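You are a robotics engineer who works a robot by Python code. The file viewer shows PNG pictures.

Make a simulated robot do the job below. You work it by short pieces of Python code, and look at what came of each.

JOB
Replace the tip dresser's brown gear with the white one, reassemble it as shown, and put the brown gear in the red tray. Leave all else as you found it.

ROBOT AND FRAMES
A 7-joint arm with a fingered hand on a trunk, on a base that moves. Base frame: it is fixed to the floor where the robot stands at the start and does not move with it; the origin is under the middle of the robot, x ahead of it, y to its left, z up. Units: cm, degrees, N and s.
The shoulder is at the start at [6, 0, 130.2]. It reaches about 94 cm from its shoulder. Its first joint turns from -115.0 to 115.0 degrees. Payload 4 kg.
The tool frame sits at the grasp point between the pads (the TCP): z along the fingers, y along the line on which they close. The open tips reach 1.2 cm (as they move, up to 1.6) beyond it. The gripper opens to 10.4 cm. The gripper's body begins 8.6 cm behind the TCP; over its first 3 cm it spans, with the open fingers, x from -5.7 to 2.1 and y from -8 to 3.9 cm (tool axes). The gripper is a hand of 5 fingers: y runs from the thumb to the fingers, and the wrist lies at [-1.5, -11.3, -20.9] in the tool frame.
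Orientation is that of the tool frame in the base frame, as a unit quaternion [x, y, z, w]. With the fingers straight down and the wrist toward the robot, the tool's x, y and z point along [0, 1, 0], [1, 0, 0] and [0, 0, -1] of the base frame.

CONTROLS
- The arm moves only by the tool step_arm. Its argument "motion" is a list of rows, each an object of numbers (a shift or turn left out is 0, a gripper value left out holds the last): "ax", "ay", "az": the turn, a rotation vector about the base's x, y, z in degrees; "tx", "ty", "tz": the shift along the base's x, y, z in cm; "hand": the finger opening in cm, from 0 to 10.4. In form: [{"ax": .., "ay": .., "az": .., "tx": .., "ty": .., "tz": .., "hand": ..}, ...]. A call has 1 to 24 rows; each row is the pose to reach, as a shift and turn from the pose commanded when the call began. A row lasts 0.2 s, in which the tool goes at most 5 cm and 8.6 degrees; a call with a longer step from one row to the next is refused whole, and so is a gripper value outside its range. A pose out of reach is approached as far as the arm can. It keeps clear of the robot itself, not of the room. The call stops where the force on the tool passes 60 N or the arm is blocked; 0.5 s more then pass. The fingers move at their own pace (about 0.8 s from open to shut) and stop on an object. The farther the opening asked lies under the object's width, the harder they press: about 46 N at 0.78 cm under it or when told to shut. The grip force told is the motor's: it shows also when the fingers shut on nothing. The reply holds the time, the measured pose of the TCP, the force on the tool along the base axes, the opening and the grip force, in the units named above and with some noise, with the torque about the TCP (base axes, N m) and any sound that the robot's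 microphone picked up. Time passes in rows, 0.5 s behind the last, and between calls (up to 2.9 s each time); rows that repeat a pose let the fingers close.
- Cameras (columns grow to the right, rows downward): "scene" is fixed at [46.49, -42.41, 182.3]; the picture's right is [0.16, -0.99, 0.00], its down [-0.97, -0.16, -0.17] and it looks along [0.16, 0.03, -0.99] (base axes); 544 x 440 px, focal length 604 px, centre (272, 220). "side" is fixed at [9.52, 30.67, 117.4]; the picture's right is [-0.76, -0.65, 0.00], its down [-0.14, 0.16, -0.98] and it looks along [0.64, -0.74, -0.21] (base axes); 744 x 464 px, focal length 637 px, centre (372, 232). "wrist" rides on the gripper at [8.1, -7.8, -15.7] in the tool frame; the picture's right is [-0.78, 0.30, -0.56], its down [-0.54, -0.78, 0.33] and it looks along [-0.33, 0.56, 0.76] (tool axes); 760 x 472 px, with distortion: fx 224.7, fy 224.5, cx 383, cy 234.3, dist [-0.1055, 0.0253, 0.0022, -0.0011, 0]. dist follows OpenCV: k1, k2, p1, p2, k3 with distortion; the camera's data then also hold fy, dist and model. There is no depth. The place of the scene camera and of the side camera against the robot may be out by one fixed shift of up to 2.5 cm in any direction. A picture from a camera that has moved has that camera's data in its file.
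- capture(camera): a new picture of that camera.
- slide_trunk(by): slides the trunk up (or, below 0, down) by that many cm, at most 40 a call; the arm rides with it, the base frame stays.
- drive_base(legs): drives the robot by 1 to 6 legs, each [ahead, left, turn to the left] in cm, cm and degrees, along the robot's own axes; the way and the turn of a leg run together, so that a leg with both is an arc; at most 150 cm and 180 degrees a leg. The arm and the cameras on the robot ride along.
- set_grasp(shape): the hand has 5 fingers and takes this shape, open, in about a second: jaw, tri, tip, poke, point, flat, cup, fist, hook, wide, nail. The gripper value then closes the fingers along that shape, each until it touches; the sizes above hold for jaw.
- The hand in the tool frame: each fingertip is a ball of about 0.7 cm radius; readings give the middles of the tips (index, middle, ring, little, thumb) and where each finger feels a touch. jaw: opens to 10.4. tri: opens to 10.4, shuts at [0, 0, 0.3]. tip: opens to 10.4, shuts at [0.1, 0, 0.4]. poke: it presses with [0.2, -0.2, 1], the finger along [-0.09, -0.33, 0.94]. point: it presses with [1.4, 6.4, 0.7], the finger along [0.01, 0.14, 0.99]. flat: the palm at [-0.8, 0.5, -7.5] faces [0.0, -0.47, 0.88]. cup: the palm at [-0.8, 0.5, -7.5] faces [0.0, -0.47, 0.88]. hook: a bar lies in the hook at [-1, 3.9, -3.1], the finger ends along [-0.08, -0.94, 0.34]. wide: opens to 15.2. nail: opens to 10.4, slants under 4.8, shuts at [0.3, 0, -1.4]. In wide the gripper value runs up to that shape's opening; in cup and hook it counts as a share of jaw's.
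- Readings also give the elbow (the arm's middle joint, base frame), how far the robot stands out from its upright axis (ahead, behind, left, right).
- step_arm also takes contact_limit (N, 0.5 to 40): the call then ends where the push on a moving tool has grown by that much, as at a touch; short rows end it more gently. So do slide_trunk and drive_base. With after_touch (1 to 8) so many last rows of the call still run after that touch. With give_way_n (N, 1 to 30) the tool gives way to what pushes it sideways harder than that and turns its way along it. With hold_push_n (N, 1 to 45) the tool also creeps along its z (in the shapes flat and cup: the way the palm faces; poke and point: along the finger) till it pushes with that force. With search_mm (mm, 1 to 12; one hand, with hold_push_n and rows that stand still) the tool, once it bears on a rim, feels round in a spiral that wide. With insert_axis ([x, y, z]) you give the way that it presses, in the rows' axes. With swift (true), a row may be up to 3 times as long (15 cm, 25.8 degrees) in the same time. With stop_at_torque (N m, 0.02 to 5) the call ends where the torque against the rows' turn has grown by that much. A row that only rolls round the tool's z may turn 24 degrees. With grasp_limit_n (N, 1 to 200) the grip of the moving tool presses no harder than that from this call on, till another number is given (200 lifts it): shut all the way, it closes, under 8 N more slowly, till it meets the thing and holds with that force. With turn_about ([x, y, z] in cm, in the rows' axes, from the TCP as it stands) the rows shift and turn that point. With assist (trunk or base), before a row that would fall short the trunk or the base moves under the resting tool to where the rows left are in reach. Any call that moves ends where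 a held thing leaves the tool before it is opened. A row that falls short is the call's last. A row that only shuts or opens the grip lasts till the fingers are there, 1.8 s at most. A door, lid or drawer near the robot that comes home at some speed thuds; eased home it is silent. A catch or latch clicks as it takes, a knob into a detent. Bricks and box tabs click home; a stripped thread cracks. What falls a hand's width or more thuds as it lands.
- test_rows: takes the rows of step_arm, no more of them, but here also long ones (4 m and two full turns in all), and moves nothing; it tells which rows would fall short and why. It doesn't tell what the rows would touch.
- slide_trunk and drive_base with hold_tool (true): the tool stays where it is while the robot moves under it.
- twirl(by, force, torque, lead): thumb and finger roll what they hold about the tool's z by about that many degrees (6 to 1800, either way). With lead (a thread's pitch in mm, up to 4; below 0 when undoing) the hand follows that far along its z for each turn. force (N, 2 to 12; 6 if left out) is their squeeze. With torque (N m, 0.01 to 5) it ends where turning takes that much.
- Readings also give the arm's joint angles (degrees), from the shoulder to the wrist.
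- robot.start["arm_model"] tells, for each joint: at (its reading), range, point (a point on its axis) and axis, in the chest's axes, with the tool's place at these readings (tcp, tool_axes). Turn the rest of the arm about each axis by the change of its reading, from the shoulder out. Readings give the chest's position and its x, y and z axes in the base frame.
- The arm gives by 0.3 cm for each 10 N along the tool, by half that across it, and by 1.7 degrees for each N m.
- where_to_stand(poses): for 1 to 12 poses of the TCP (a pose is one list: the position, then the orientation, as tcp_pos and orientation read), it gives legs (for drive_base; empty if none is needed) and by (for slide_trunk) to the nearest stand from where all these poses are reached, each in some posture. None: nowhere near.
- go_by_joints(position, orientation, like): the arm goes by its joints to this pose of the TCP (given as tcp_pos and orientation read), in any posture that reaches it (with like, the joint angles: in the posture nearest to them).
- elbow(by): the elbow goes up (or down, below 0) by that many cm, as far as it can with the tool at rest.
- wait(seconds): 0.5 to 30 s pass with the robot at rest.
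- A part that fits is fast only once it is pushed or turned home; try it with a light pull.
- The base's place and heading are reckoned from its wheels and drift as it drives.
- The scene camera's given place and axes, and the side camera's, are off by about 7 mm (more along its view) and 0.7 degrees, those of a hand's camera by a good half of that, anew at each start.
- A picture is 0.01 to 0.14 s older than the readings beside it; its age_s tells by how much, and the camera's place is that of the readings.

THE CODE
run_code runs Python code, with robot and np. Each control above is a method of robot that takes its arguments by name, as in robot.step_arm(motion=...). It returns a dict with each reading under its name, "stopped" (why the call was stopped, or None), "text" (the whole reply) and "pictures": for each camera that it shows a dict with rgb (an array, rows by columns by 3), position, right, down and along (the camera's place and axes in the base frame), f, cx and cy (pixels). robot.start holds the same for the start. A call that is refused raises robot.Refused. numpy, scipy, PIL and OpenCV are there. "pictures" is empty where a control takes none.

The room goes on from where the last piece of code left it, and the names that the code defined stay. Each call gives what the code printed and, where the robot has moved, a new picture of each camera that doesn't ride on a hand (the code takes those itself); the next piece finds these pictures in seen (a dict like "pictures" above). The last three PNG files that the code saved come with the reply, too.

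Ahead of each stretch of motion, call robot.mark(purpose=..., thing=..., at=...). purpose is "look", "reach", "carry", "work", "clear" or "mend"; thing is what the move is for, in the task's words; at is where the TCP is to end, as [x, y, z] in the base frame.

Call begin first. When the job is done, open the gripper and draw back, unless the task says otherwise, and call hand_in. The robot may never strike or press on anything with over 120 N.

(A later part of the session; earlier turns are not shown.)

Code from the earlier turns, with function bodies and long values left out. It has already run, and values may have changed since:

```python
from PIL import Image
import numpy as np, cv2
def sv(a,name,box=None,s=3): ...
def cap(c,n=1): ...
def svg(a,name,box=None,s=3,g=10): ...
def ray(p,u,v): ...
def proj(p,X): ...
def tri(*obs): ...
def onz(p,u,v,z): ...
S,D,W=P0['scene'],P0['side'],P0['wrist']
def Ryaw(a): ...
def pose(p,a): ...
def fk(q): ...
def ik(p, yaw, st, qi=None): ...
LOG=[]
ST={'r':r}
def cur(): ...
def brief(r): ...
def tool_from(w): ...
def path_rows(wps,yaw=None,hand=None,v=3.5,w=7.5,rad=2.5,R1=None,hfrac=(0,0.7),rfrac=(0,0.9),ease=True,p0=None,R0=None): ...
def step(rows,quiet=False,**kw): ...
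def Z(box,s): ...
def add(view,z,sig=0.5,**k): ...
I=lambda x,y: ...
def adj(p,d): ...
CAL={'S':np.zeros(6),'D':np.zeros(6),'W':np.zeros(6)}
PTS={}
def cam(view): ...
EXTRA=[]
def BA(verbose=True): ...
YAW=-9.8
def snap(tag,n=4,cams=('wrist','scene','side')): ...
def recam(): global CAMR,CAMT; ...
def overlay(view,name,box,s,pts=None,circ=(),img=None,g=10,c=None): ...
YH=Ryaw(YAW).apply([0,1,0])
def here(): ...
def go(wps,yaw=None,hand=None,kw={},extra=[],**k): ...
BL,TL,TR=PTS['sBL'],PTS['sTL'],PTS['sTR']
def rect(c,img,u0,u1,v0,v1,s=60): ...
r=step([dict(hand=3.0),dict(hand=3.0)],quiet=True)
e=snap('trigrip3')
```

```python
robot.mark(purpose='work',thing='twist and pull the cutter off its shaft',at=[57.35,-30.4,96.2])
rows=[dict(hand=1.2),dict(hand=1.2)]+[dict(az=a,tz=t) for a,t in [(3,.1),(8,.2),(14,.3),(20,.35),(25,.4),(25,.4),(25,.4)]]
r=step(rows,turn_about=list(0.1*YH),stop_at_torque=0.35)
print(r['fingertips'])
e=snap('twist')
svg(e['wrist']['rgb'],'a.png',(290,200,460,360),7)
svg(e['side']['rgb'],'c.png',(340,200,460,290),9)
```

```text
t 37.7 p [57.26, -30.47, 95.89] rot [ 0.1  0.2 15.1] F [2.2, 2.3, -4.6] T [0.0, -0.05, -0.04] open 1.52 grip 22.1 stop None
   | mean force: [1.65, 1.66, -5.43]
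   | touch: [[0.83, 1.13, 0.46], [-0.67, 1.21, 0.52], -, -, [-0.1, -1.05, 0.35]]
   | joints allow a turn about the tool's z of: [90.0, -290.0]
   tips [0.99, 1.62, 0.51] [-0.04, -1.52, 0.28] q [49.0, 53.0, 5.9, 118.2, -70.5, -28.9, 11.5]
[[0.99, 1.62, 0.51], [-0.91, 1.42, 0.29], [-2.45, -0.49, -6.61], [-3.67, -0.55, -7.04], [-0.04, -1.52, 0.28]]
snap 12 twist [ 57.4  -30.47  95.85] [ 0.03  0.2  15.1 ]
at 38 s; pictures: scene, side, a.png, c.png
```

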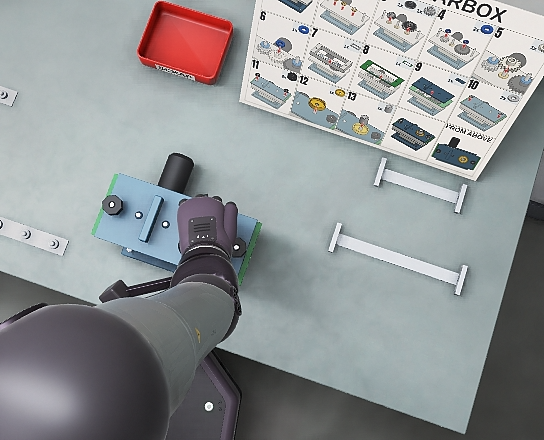

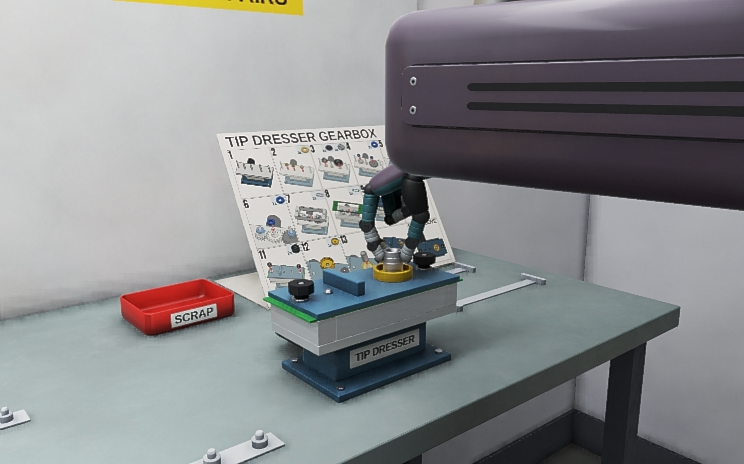

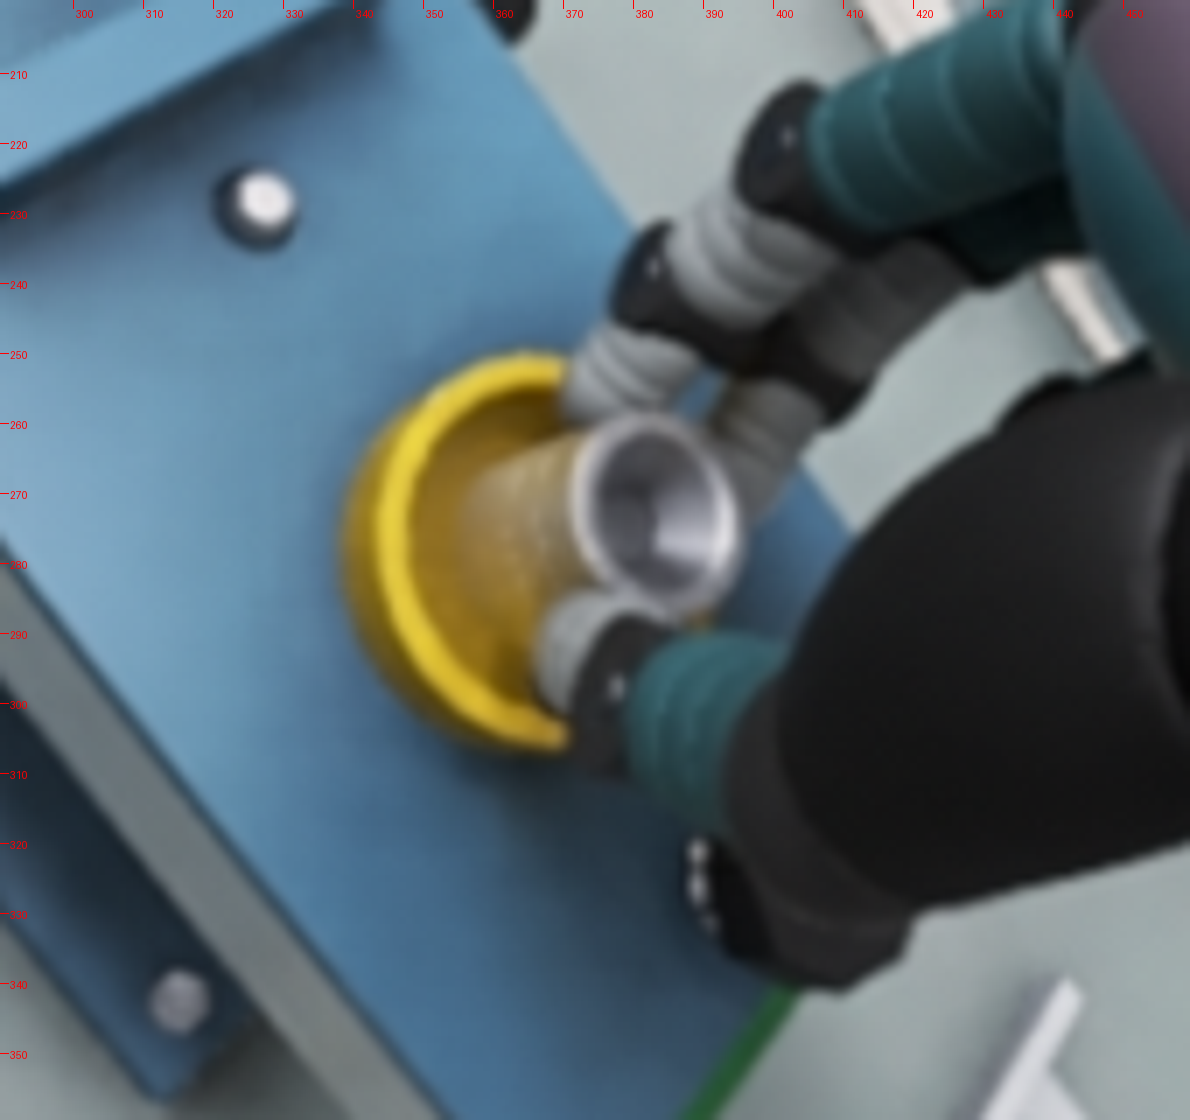

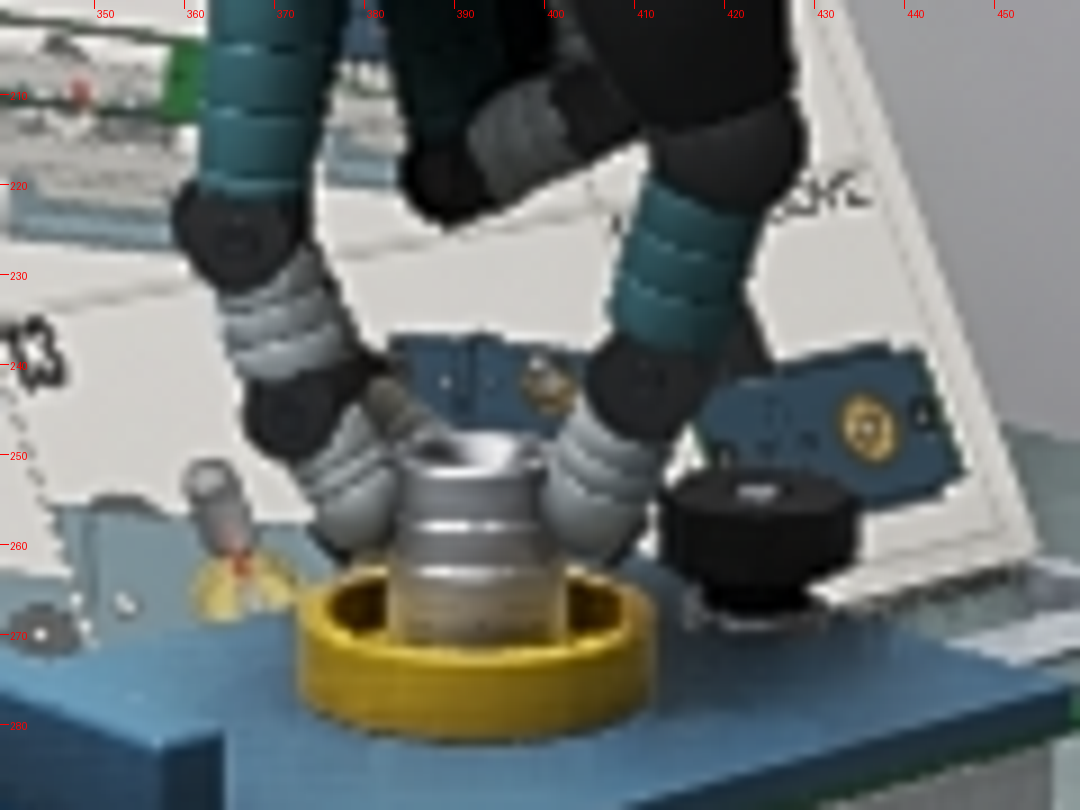

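```python
r=step([dict(tz=.15*i) for i in range(1,7)]+[dict(tz=.9)]*2,contact_limit=12)
print(r['fingertips'])
e=snap('pull5')
svg(e['wrist']['rgb'],'a.png',(290,200,460,360),7)
svg(e['side']['rgb'],'c.png',(340,200,460,290),9)
```

```text
t 39.9 p [57.27, -30.43, 96.77] rot [ 0.1  0.2 15. ] F [1.6, 0.7, -0.1] T [0.07, -0.03, -0.01] open 1.54 grip 16.1 stop None
   | mean force: [0.88, 0.95, -0.84]
   | touch: [[0.7, 1.23, 0.46], [-0.58, 1.14, 0.46], -, -, [-0.13, -0.98, 0.24]]
   | joints allow a turn about the tool's z of: [90.0, -290.0]
   | heard: pop
   tips [0.92, 1.63, 0.45] [-0.02, -1.55, 0.2] q [49.2, 51.3, 6.3, 118.8, -72.2, -28.3, 13.6]
[[0.92, 1.63, 0.45], [-0.98, 1.36, 0.3], [-2.45, -0.49, -6.61], [-3.67, -0.55, -7.04], [-0.02, -1.55, 0.2]]
snap 13 pull5 [ 57.33 -30.38  96.7 ] [ 0.12  0.19 15.14]
at 40 s; pictures: scene, side, a.png, c.png
```

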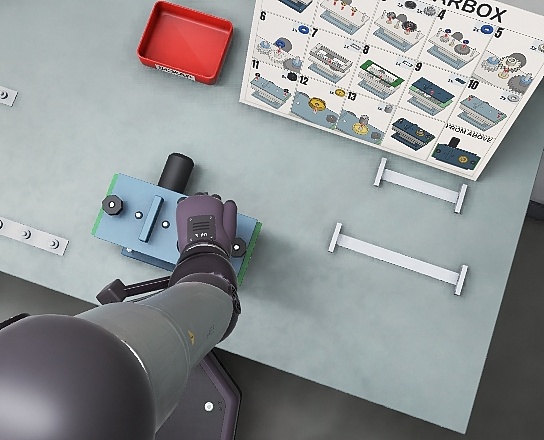

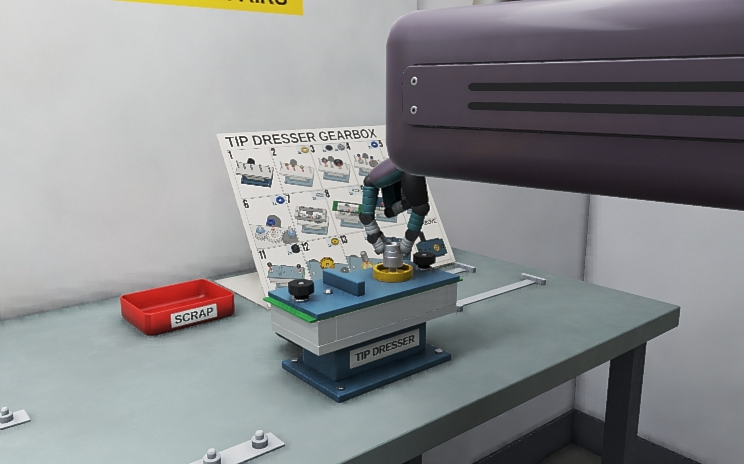

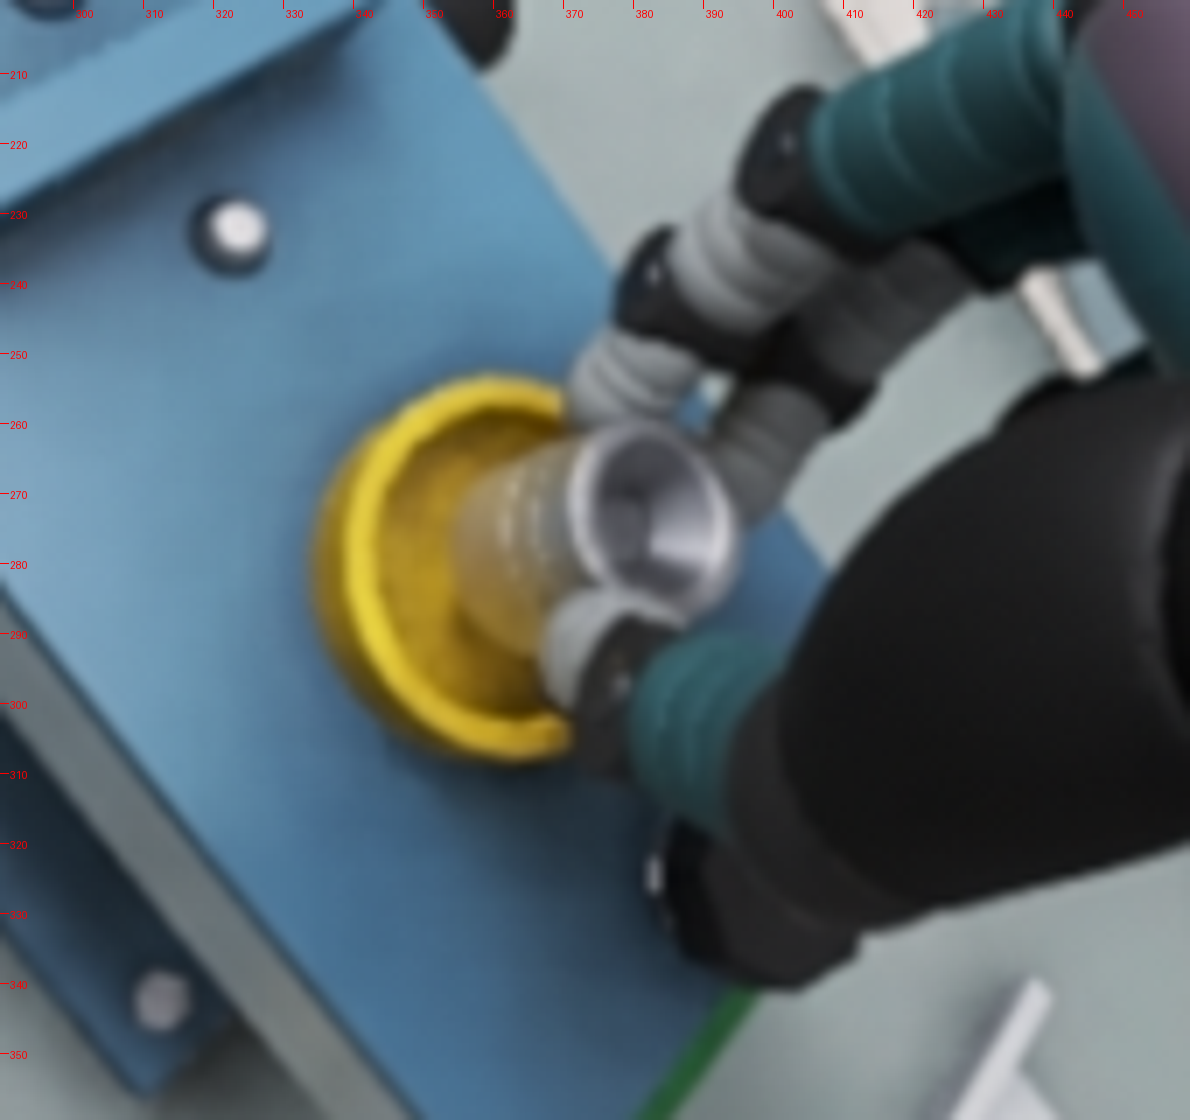

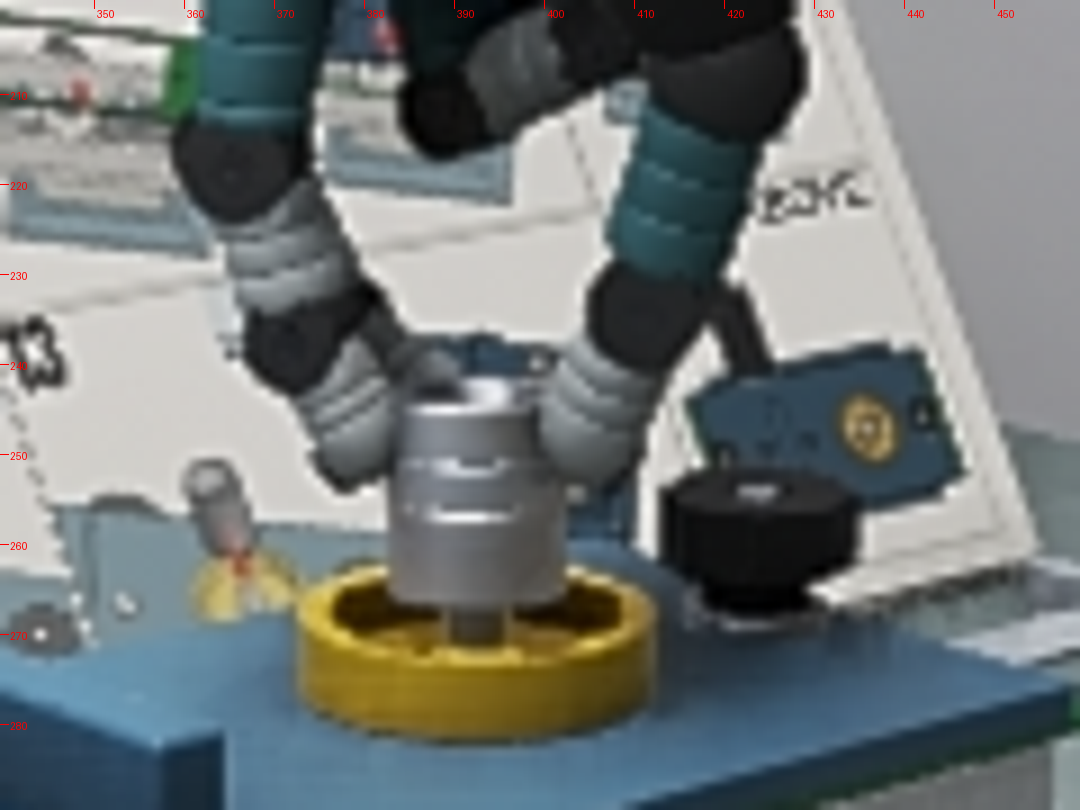

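```python
robot.mark(purpose='carry',thing='cutter to a parking peg',at=[58,6,94])
p,R=here()
go([p+[0,0,4.5],[58,-8,100.5],[58,6,94]],15,v=3.0,rad=2.0)
e=snap('overpegs')
svg(e['wrist']['rgb'],'a.png',None,2,50)
svg(e['side']['rgb'],'c.png',(340,200,460,290),9)
```

```text
t 44.8 p [57.99, 5.97, 94.17] rot [ 0.1 -0.2 15. ] F [-0.3, 0.2, -0.8] T [0.0, 0.0, 0.02] open 1.48 grip 17.2 stop None
   | touch: [[0.74, 1.1, 0.55], [-0.61, 1.1, 0.64], -, -, [0.01, -0.99, 0.31]]
   | joints allow a turn about the tool's z of: [330.0, -50.0]
   tips [0.99, 1.37, 0.49] [-0.02, -1.55, 0.2] q [-20.2, 55.8, 7.8, 126.0, 17.0, -40.3, -9.4]
snap 14 overpegs [58.03  5.98 94.11] [ 0.04 -0.13 15.02]
at 45 s; pictures: scene, side, a.png, c.png
```

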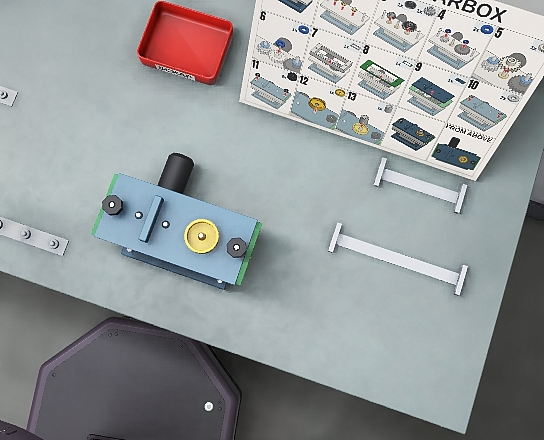

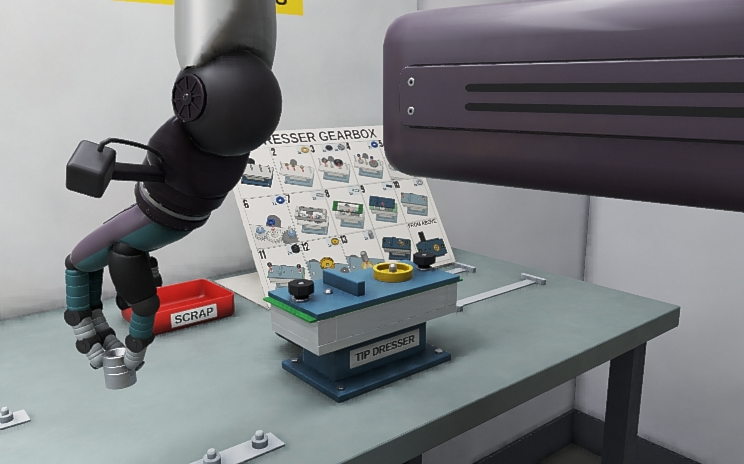

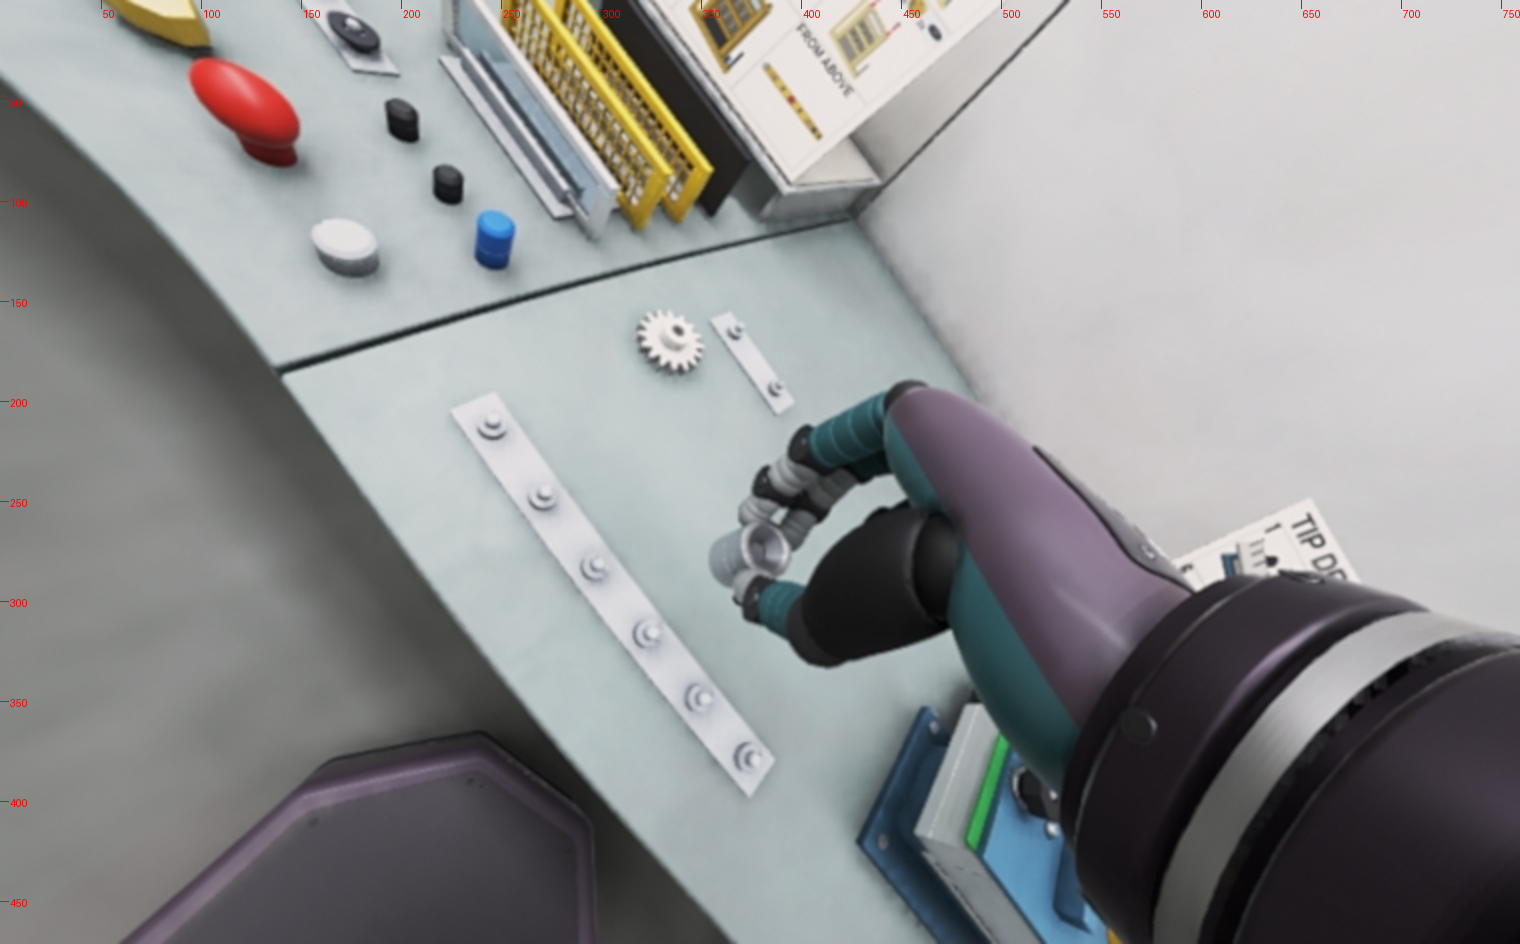

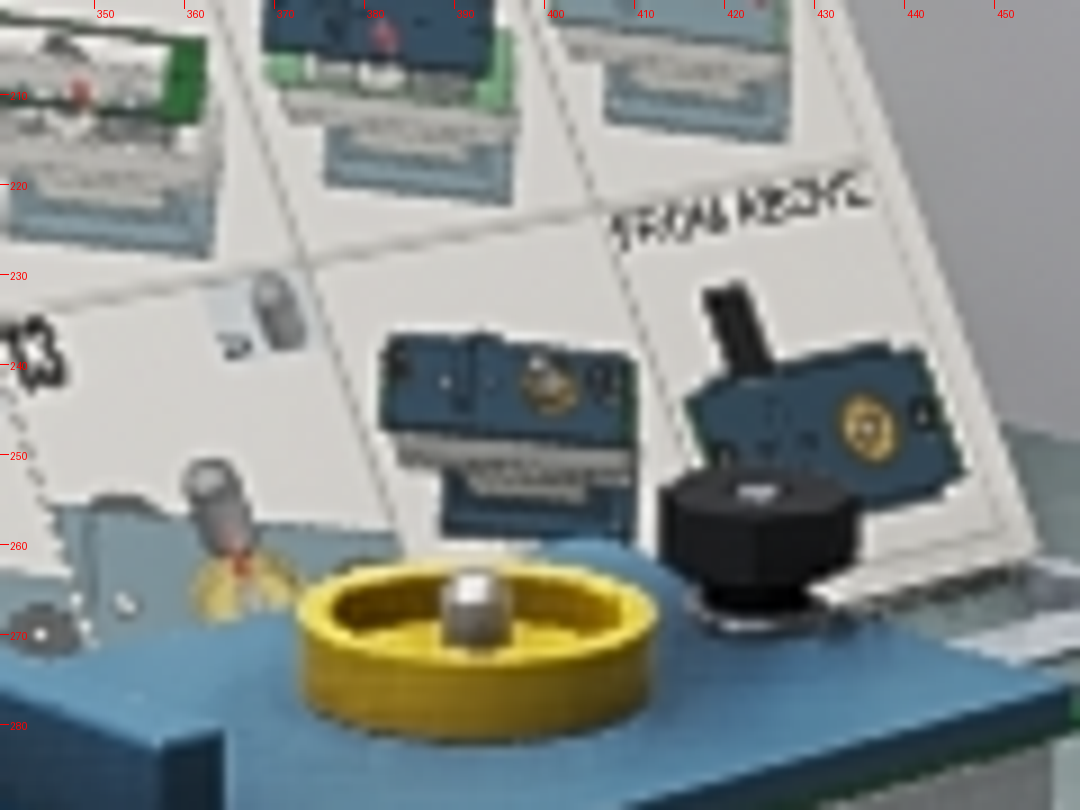

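```python
e=LOG[14]
svg(e['wrist']['rgb'],'a.png',(210,185,410,405),6)
svg(e['wrist']['rgb'],'b.png',(305,145,410,215),12)
svg(e['side']['rgb'],'c.png',(60,300,300,464),6)
```

```text
at 45 s; pictures: a.png, b.png, c.png
```

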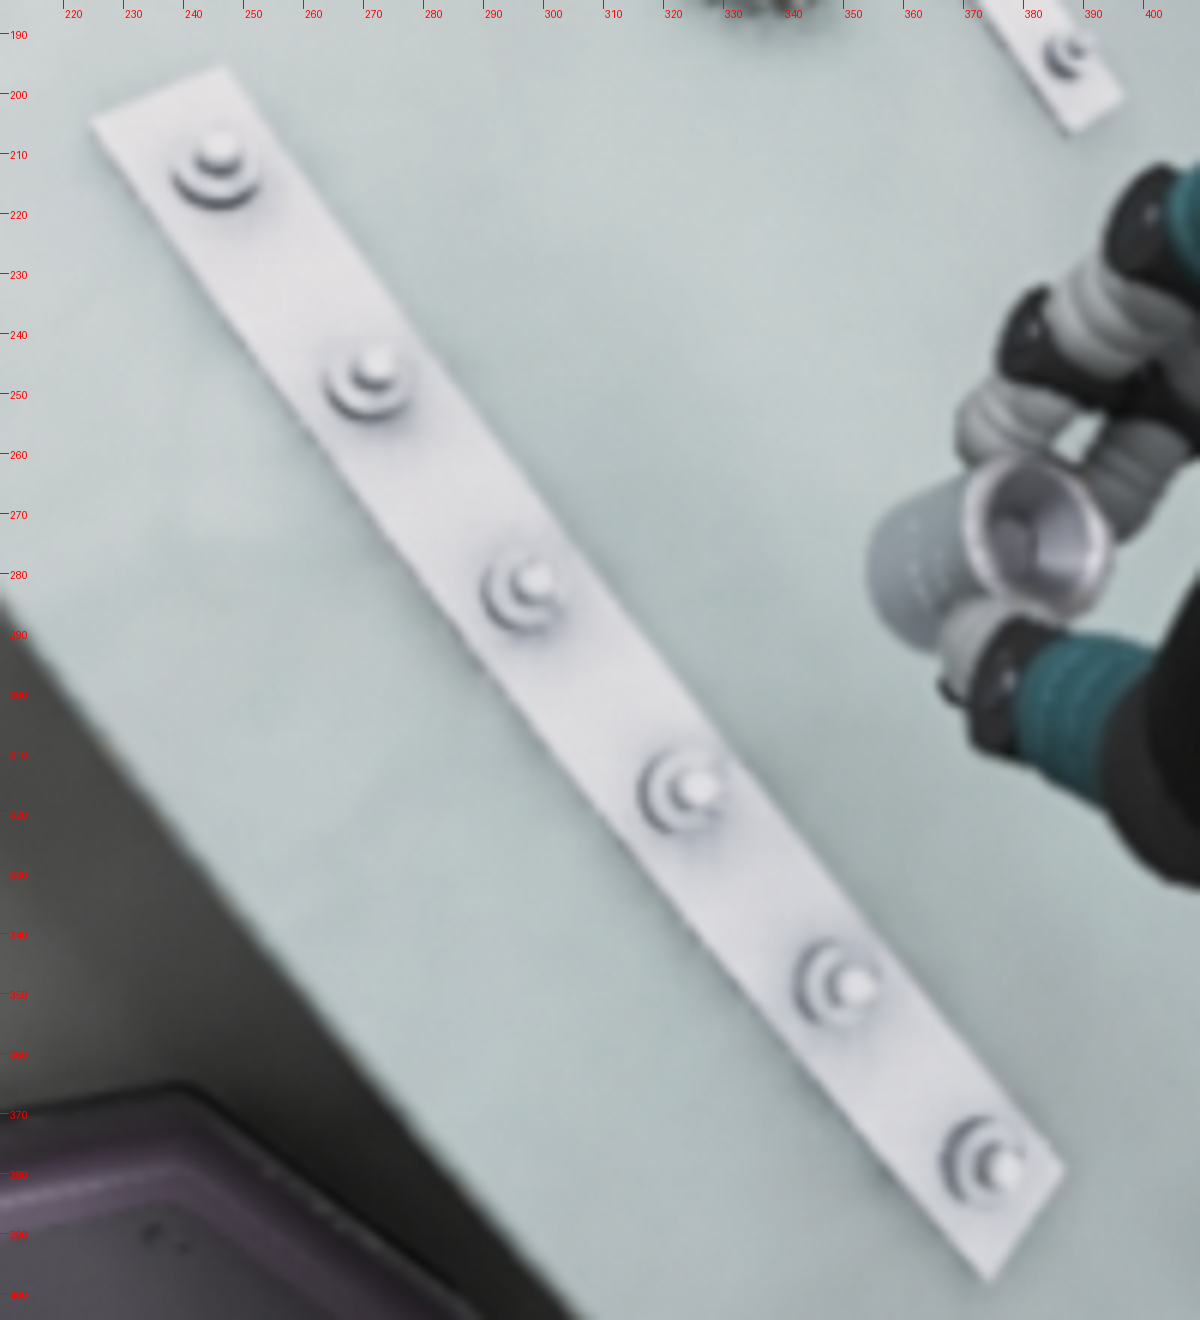

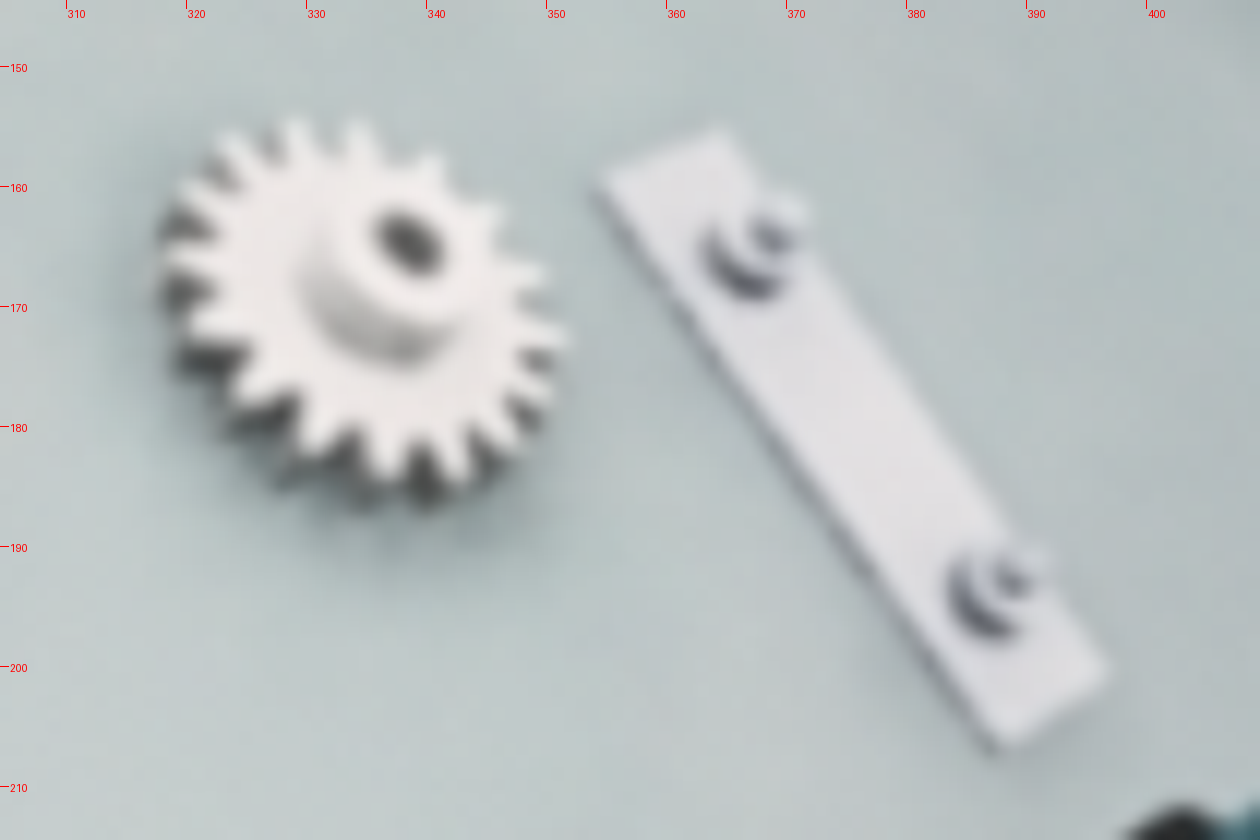

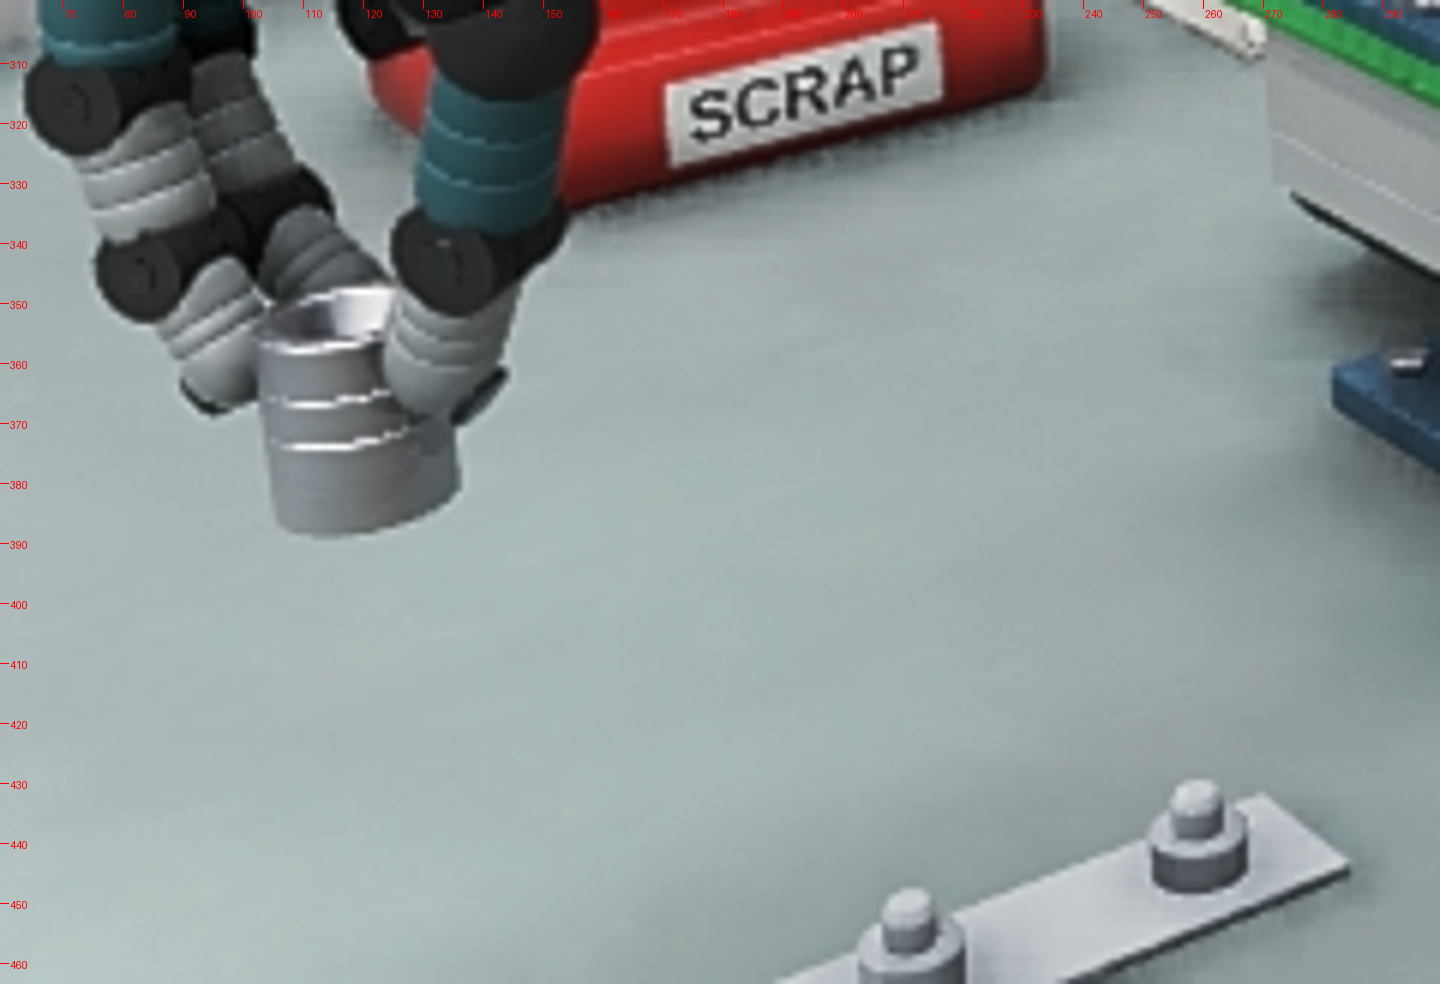

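```python
recam()
z=Z((210,185),6)
add(14,z,0.5,stF=(988,1284),stB=(1068,1167),p6=(218,146),p5=(377,362),p4=(538,577),p3=(700,785),p2=(858,986),p1=(1008,1168),cutT14=(1038,537))
add(14,Z((305,145),12),0.7,pB=(1030,560),pB2=(785,208))
add(14,Z((0,0),2),1.0,bFL=(883,841),baseFL=(858,843),gFL=(966,841))
add('D',Z((60,300),6),0.5,cutT14=(345,320),p1=(1197,790),p2=(908,898),stF=(1351,862),stB=(1263,792))
add(11,Z((290,200),7),0.5,s2=(146,329),bFR=(328,996),cutT11=(668,513))
add(12,Z((290,200),7),0.5,s2=(267,199),bFR=(181,1001))
add(13,Z((290,200),7),0.5,s2=(240,228),bFR=(162,1000))
def toolpose(i):
    p,R=tool_from(adj(LOG[i]['wrist'],CAL.get(i,np.zeros(6))));p2=np.array(LOG[i]['r']['tcp_pos']);return p,R
def touchc():
    p,R=toolpose(14);q=R.inv().apply(PTS['cutT14']-p); return (q[:2]-[0.06,0.175])/0.06
EXTRA.append(touchc)
BA()
for n,uv in dict(p3=(700,785),p4=(538,577),p5=(377,362),p6=(218,146)).items():
    PTS[n]=onz(cam(14),*z(*uv),PTS['p1'][2]);print(n,PTS[n])
PTS['pB2']=onz(cam(14),*Z((305,145),12)(785,208),PTS['p1'][2]);print(PTS['pB2'])
p,R=toolpose(14);print(R.inv().apply(PTS['cutT14']-p))
```

```text
CAMT [  8.06  -7.88 -15.76] [0.05 0.11 0.05]
rms 0.4614966621156593
S [-0.29  0.53  1.39  0.42  0.22  0.19] [0.37 0.41 0.27 0.27 0.23 0.15]
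D [ 0.87  1.15  0.29 -0.72 -0.1   0.1 ] [0.23 0.26 0.16 0.19 0.17 0.13]
W [-0.15 -0.22  0.51 -0.52  0.03 -0.07] [0.08 0.07 0.11 0.15 0.15 0.1 ]
0 [ 0.    0.01 -0.   -0.02 -0.04 -0.01] 
1 [ 0.02 -0.02 -0.01  0.04  0.01  0.01] 
2 [-0.01  0.    0.04 -0.01  0.02  0.  ] 
11 [ 0.    0.03 -0.   -0.03  0.01 -0.02] 
12 [-0.05  0.   -0.01 -0.   -0.07  0.01] 
13 [ 0.02 -0.02  0.01  0.03  0.04  0.  ] 
14 [ 0.01  0.01 -0.02 -0.03  0.03 -0.  ] 
bFL [ 54.68 -17.55  83.31] [0.08 0.08 0.1 ]
bFR [ 52.04 -32.95  83.34] [0.08 0.08 0.1 ]
baseFL [ 53.81 -16.26  82.78] [0.08 0.08 0.11]
cBL [ 65.   -16.13  92.68] [0.08 0.08 0.09]
cBR [ 61.26 -37.8   92.65] [0.09 0.09 0.09]
cFL [ 55.02 -14.41  92.66] [0.08 0.07 0.09]
cFR [ 51.27 -36.06  92.67] [0.08 0.08 0.09]
cut [ 57.39 -30.15  95.97] [0.07 0.08 0.09]
cutT14 [58.13  6.05 94.2 ] [0.07 0.07 0.11]
dish [ 57.35 -30.1   93.88] [0.08 0.08 0.1 ]
gBL [ 64.94 -15.33  92.08] [0.09 0.08 0.1 ]
gBR [ 60.92 -38.53  92.08] [0.12 0.09 0.19]
gFL [ 55.3  -13.67  92.07] [0.08 0.07 0.09]
gFR [ 51.31 -36.86  92.04] [0.09 0.09 0.1 ]
kL [ 59.76 -16.62  94.68] [0.08 0.07 0.09]
kR [ 56.5  -35.52  94.68] [0.08 0.08 0.09]
p1 [53.65 -5.05 83.64] [0.09 0.08 0.11]
p2 [54.52 -0.12 83.66] [0.11 0.1  0.13]
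pB [77.36  9.2  83.65] [0.17 0.11 0.11]
r1L [ 74.3  -56.22  82.72] [0.24 0.18 0.39]
r2L [ 62.13 -50.28  82.72] [0.19 0.15 0.39]
ribB [ 62.09 -23.    94.43] [0.08 0.08 0.1 ]
ribF [ 55.41 -21.88  94.46] [0.07 0.07 0.09]
s1 [ 59.13 -20.27  93.09] [0.08 0.07 0.09]
s2 [ 58.37 -24.49  93.15] [0.08 0.07 0.11]
sBL [ 82.62 -30.8   82.62] [0.24 0.12 0.27]
sTL [ 97.19 -33.32 108.63] [0.57 0.34 0.19]
sTR [ 89.98 -74.79 108.65] [0.53 0.54 0.22]
stB [54.69 -7.23 82.25] [0.09 0.08 0.1 ]
stF [51.96 -6.78 82.24] [0.09 0.08 0.1 ]
  fo 1 1 0 [-0.35 -0.53]
  fo 1 1 4 [ 0.83 -1.69]
  fo D 1 0 [0.02 1.29]
  fo D 1 4 [ 0.22 -0.2 ]
  fo 2 2 0 [-1.56  0.1 ]
  fo D 2 0 [ 0.21 -0.28]
  fo D 2 4 [ 0.18 -0.63]
p3 [55.4   4.9  83.64]
p4 [56.22  9.84 83.64]
p5 [57.06 14.76 83.64]
p6 [57.87 19.67 83.64]
[78.41 15.16 83.64]
[ 0.07  0.17 -0.05]
at 45 s; pictures: none, as the robot has not moved
```

```python
def camD(i): 
    c=cam('D');c['rgb']=LOG[i]['side']['rgb'];return c
def camS(i): 
    c=cam('S');c['rgb']=LOG[i]['scene']['rgb'];return c
def multi(name,items):
    ims=[]
    for c,X,half,s,pts,circ in items:
        u,v=proj(c,X);overlay(None,'tmp_.png',(u-half,v-half,u+half,v+half),s,pts,circ,c=c);ims.append(Image.open('tmp_.png').copy())
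    Wd=sum(i.width for i in ims);Ht=max(i.height for i in ims);o=Image.new('RGB',(Wd,Ht));x=0
    for i in ims:o.paste(i,(x,0));x+=i.width
    import os;os.remove('tmp_.png');o.save(name)
T=PTS['cutT14'];circ=[(T,1.2),(T-[0,0,2.8],1.2)]
multi('a.png',[(cam(14),T-[0,0,1.4],28,13,{},circ),(camD(14),T-[0,0,1.4],28,13,{},circ)])
circ=[]
for k in ['p1','p2','p3','p4','p5','p6']: circ+=[(PTS[k]-[0,0,.2],.4),(PTS[k]-[0,0,.8],.75),(PTS[k]-[0,0,1.4],.75)]
multi('b.png',[(cam(14),PTS['p6'],16,16,{},circ),(cam(14),PTS['p2'],16,16,{},circ),(camD(14),PTS['p1']-[0,0,.7],16,16,{},circ)])
```

```text
at 45 s; pictures: a.png, b.png
```

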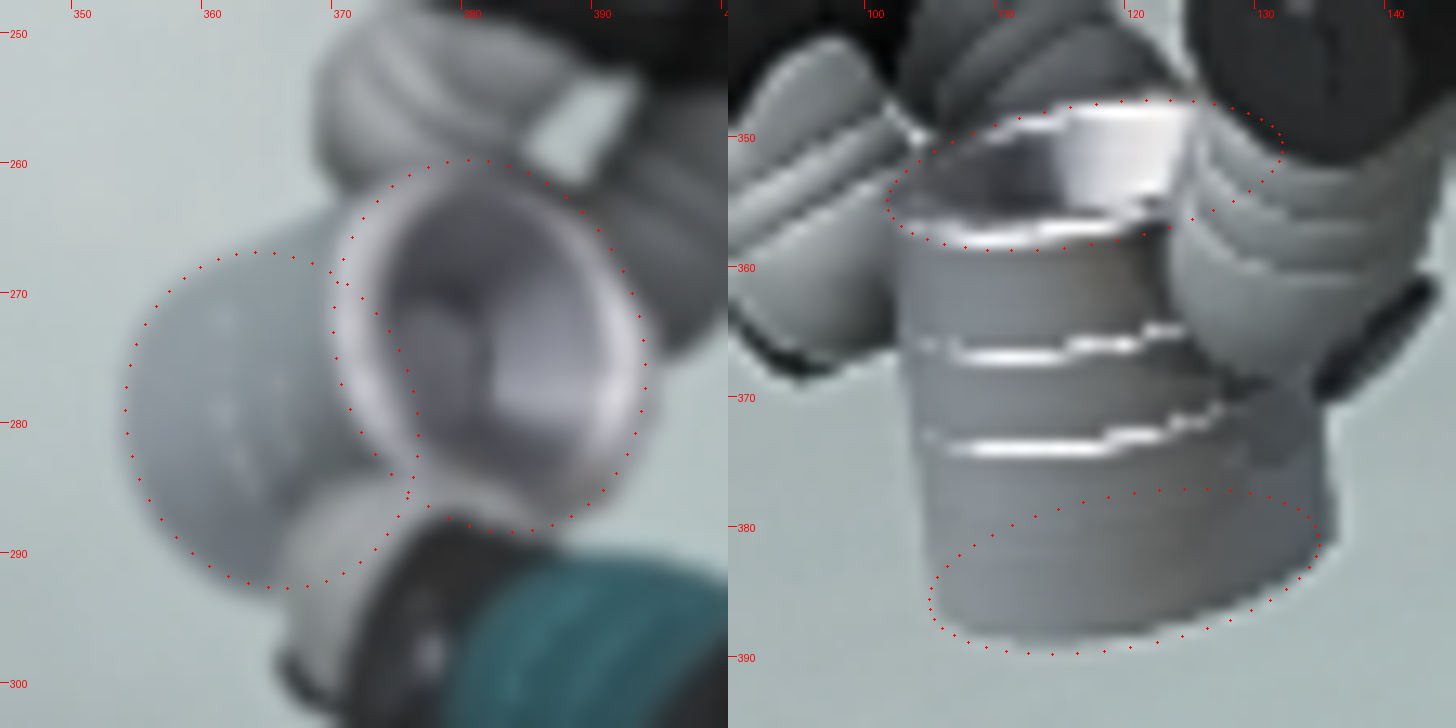

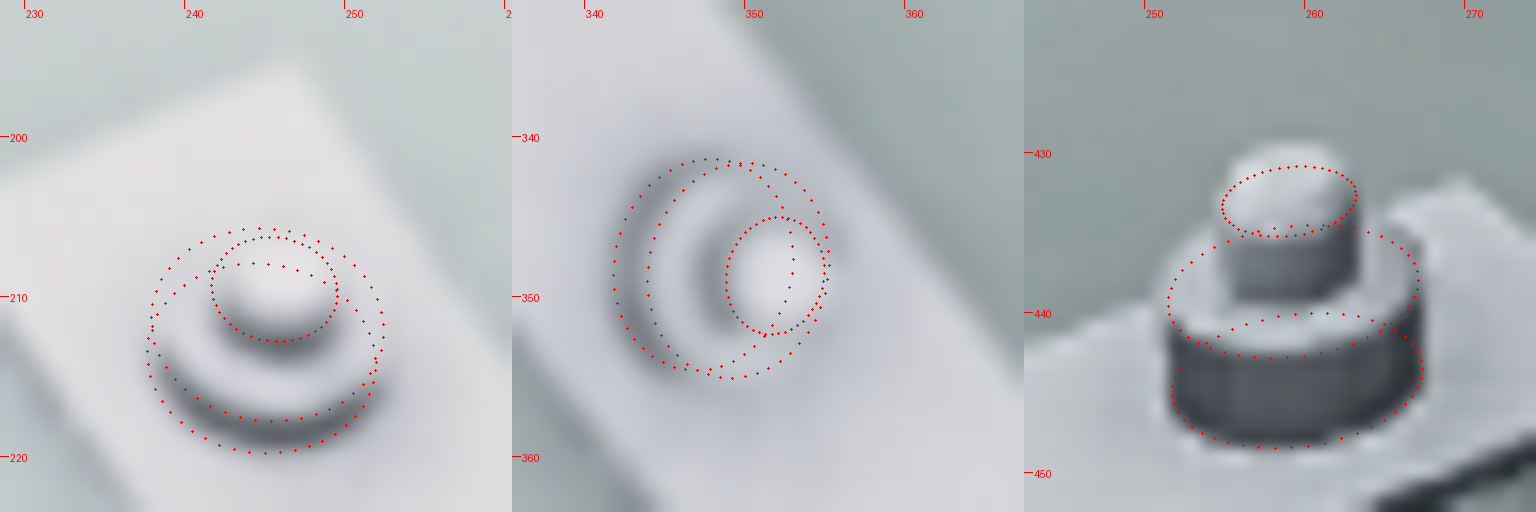

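```python
PEG={k:PTS[k].copy() for k in ['p1','p2','p3','p4','p5','p6','pB','pB2']}
ZC=82.84
robot.mark(purpose='carry',thing='cutter to a parking peg',at=[57.8,19.65,85.5])
off=np.array([0.04,0.10,2.7])
t=PEG['p6']-Ryaw(YAW).apply(off*[1,1,0]);t[2]=86.9
go([t+[0,-2,3],t],YAW,v=3.0)
e=snap('hover6')
def pegcirc(P): return [(P-[0,0,.2],.4),(P-[0,0,.8],.75),(P-[0,0,1.4],.75)]
def held(i,off): 
    p,R=toolpose(i);return p+R.apply(off)
i=len(LOG)-1
circ=pegcirc(PEG['p6'])+pegcirc(PEG['p5'])+[(held(i,off),1.2),(held(i,[.07,.17,-.05]),1.2)]
multi('a.png',[(cam(i),PEG['p6']+[0,-1.5,0],45,12,{},circ)])
print(held(i,off)-PEG['p6'])
```

```text
t 46.8 p [57.6, 19.56, 87.07] rot [-0.1  0.1 -9.5] F [0.3, 0.2, -1.5] T [-0.01, -0.01, 0.01] open 1.54 grip 19.4 stop None
   | touch: [[0.73, 1.26, 0.52], [-0.57, 1.11, 0.54], -, -, [0.08, -0.95, 0.27]]
   | joints allow a turn about the tool's z of: [290.0, -260.0]
   tips [0.91, 1.55, 0.42] [0.12, -1.53, 0.21] q [-44.6, 70.4, 9.7, 99.4, 73.1, -41.0, -21.2]
snap 15 hover6 [57.73 19.42 87.01] [-0.18  0.07 -9.47]
[-0.03 -0.24  0.67]
at 47 s; pictures: scene, side, a.png
```

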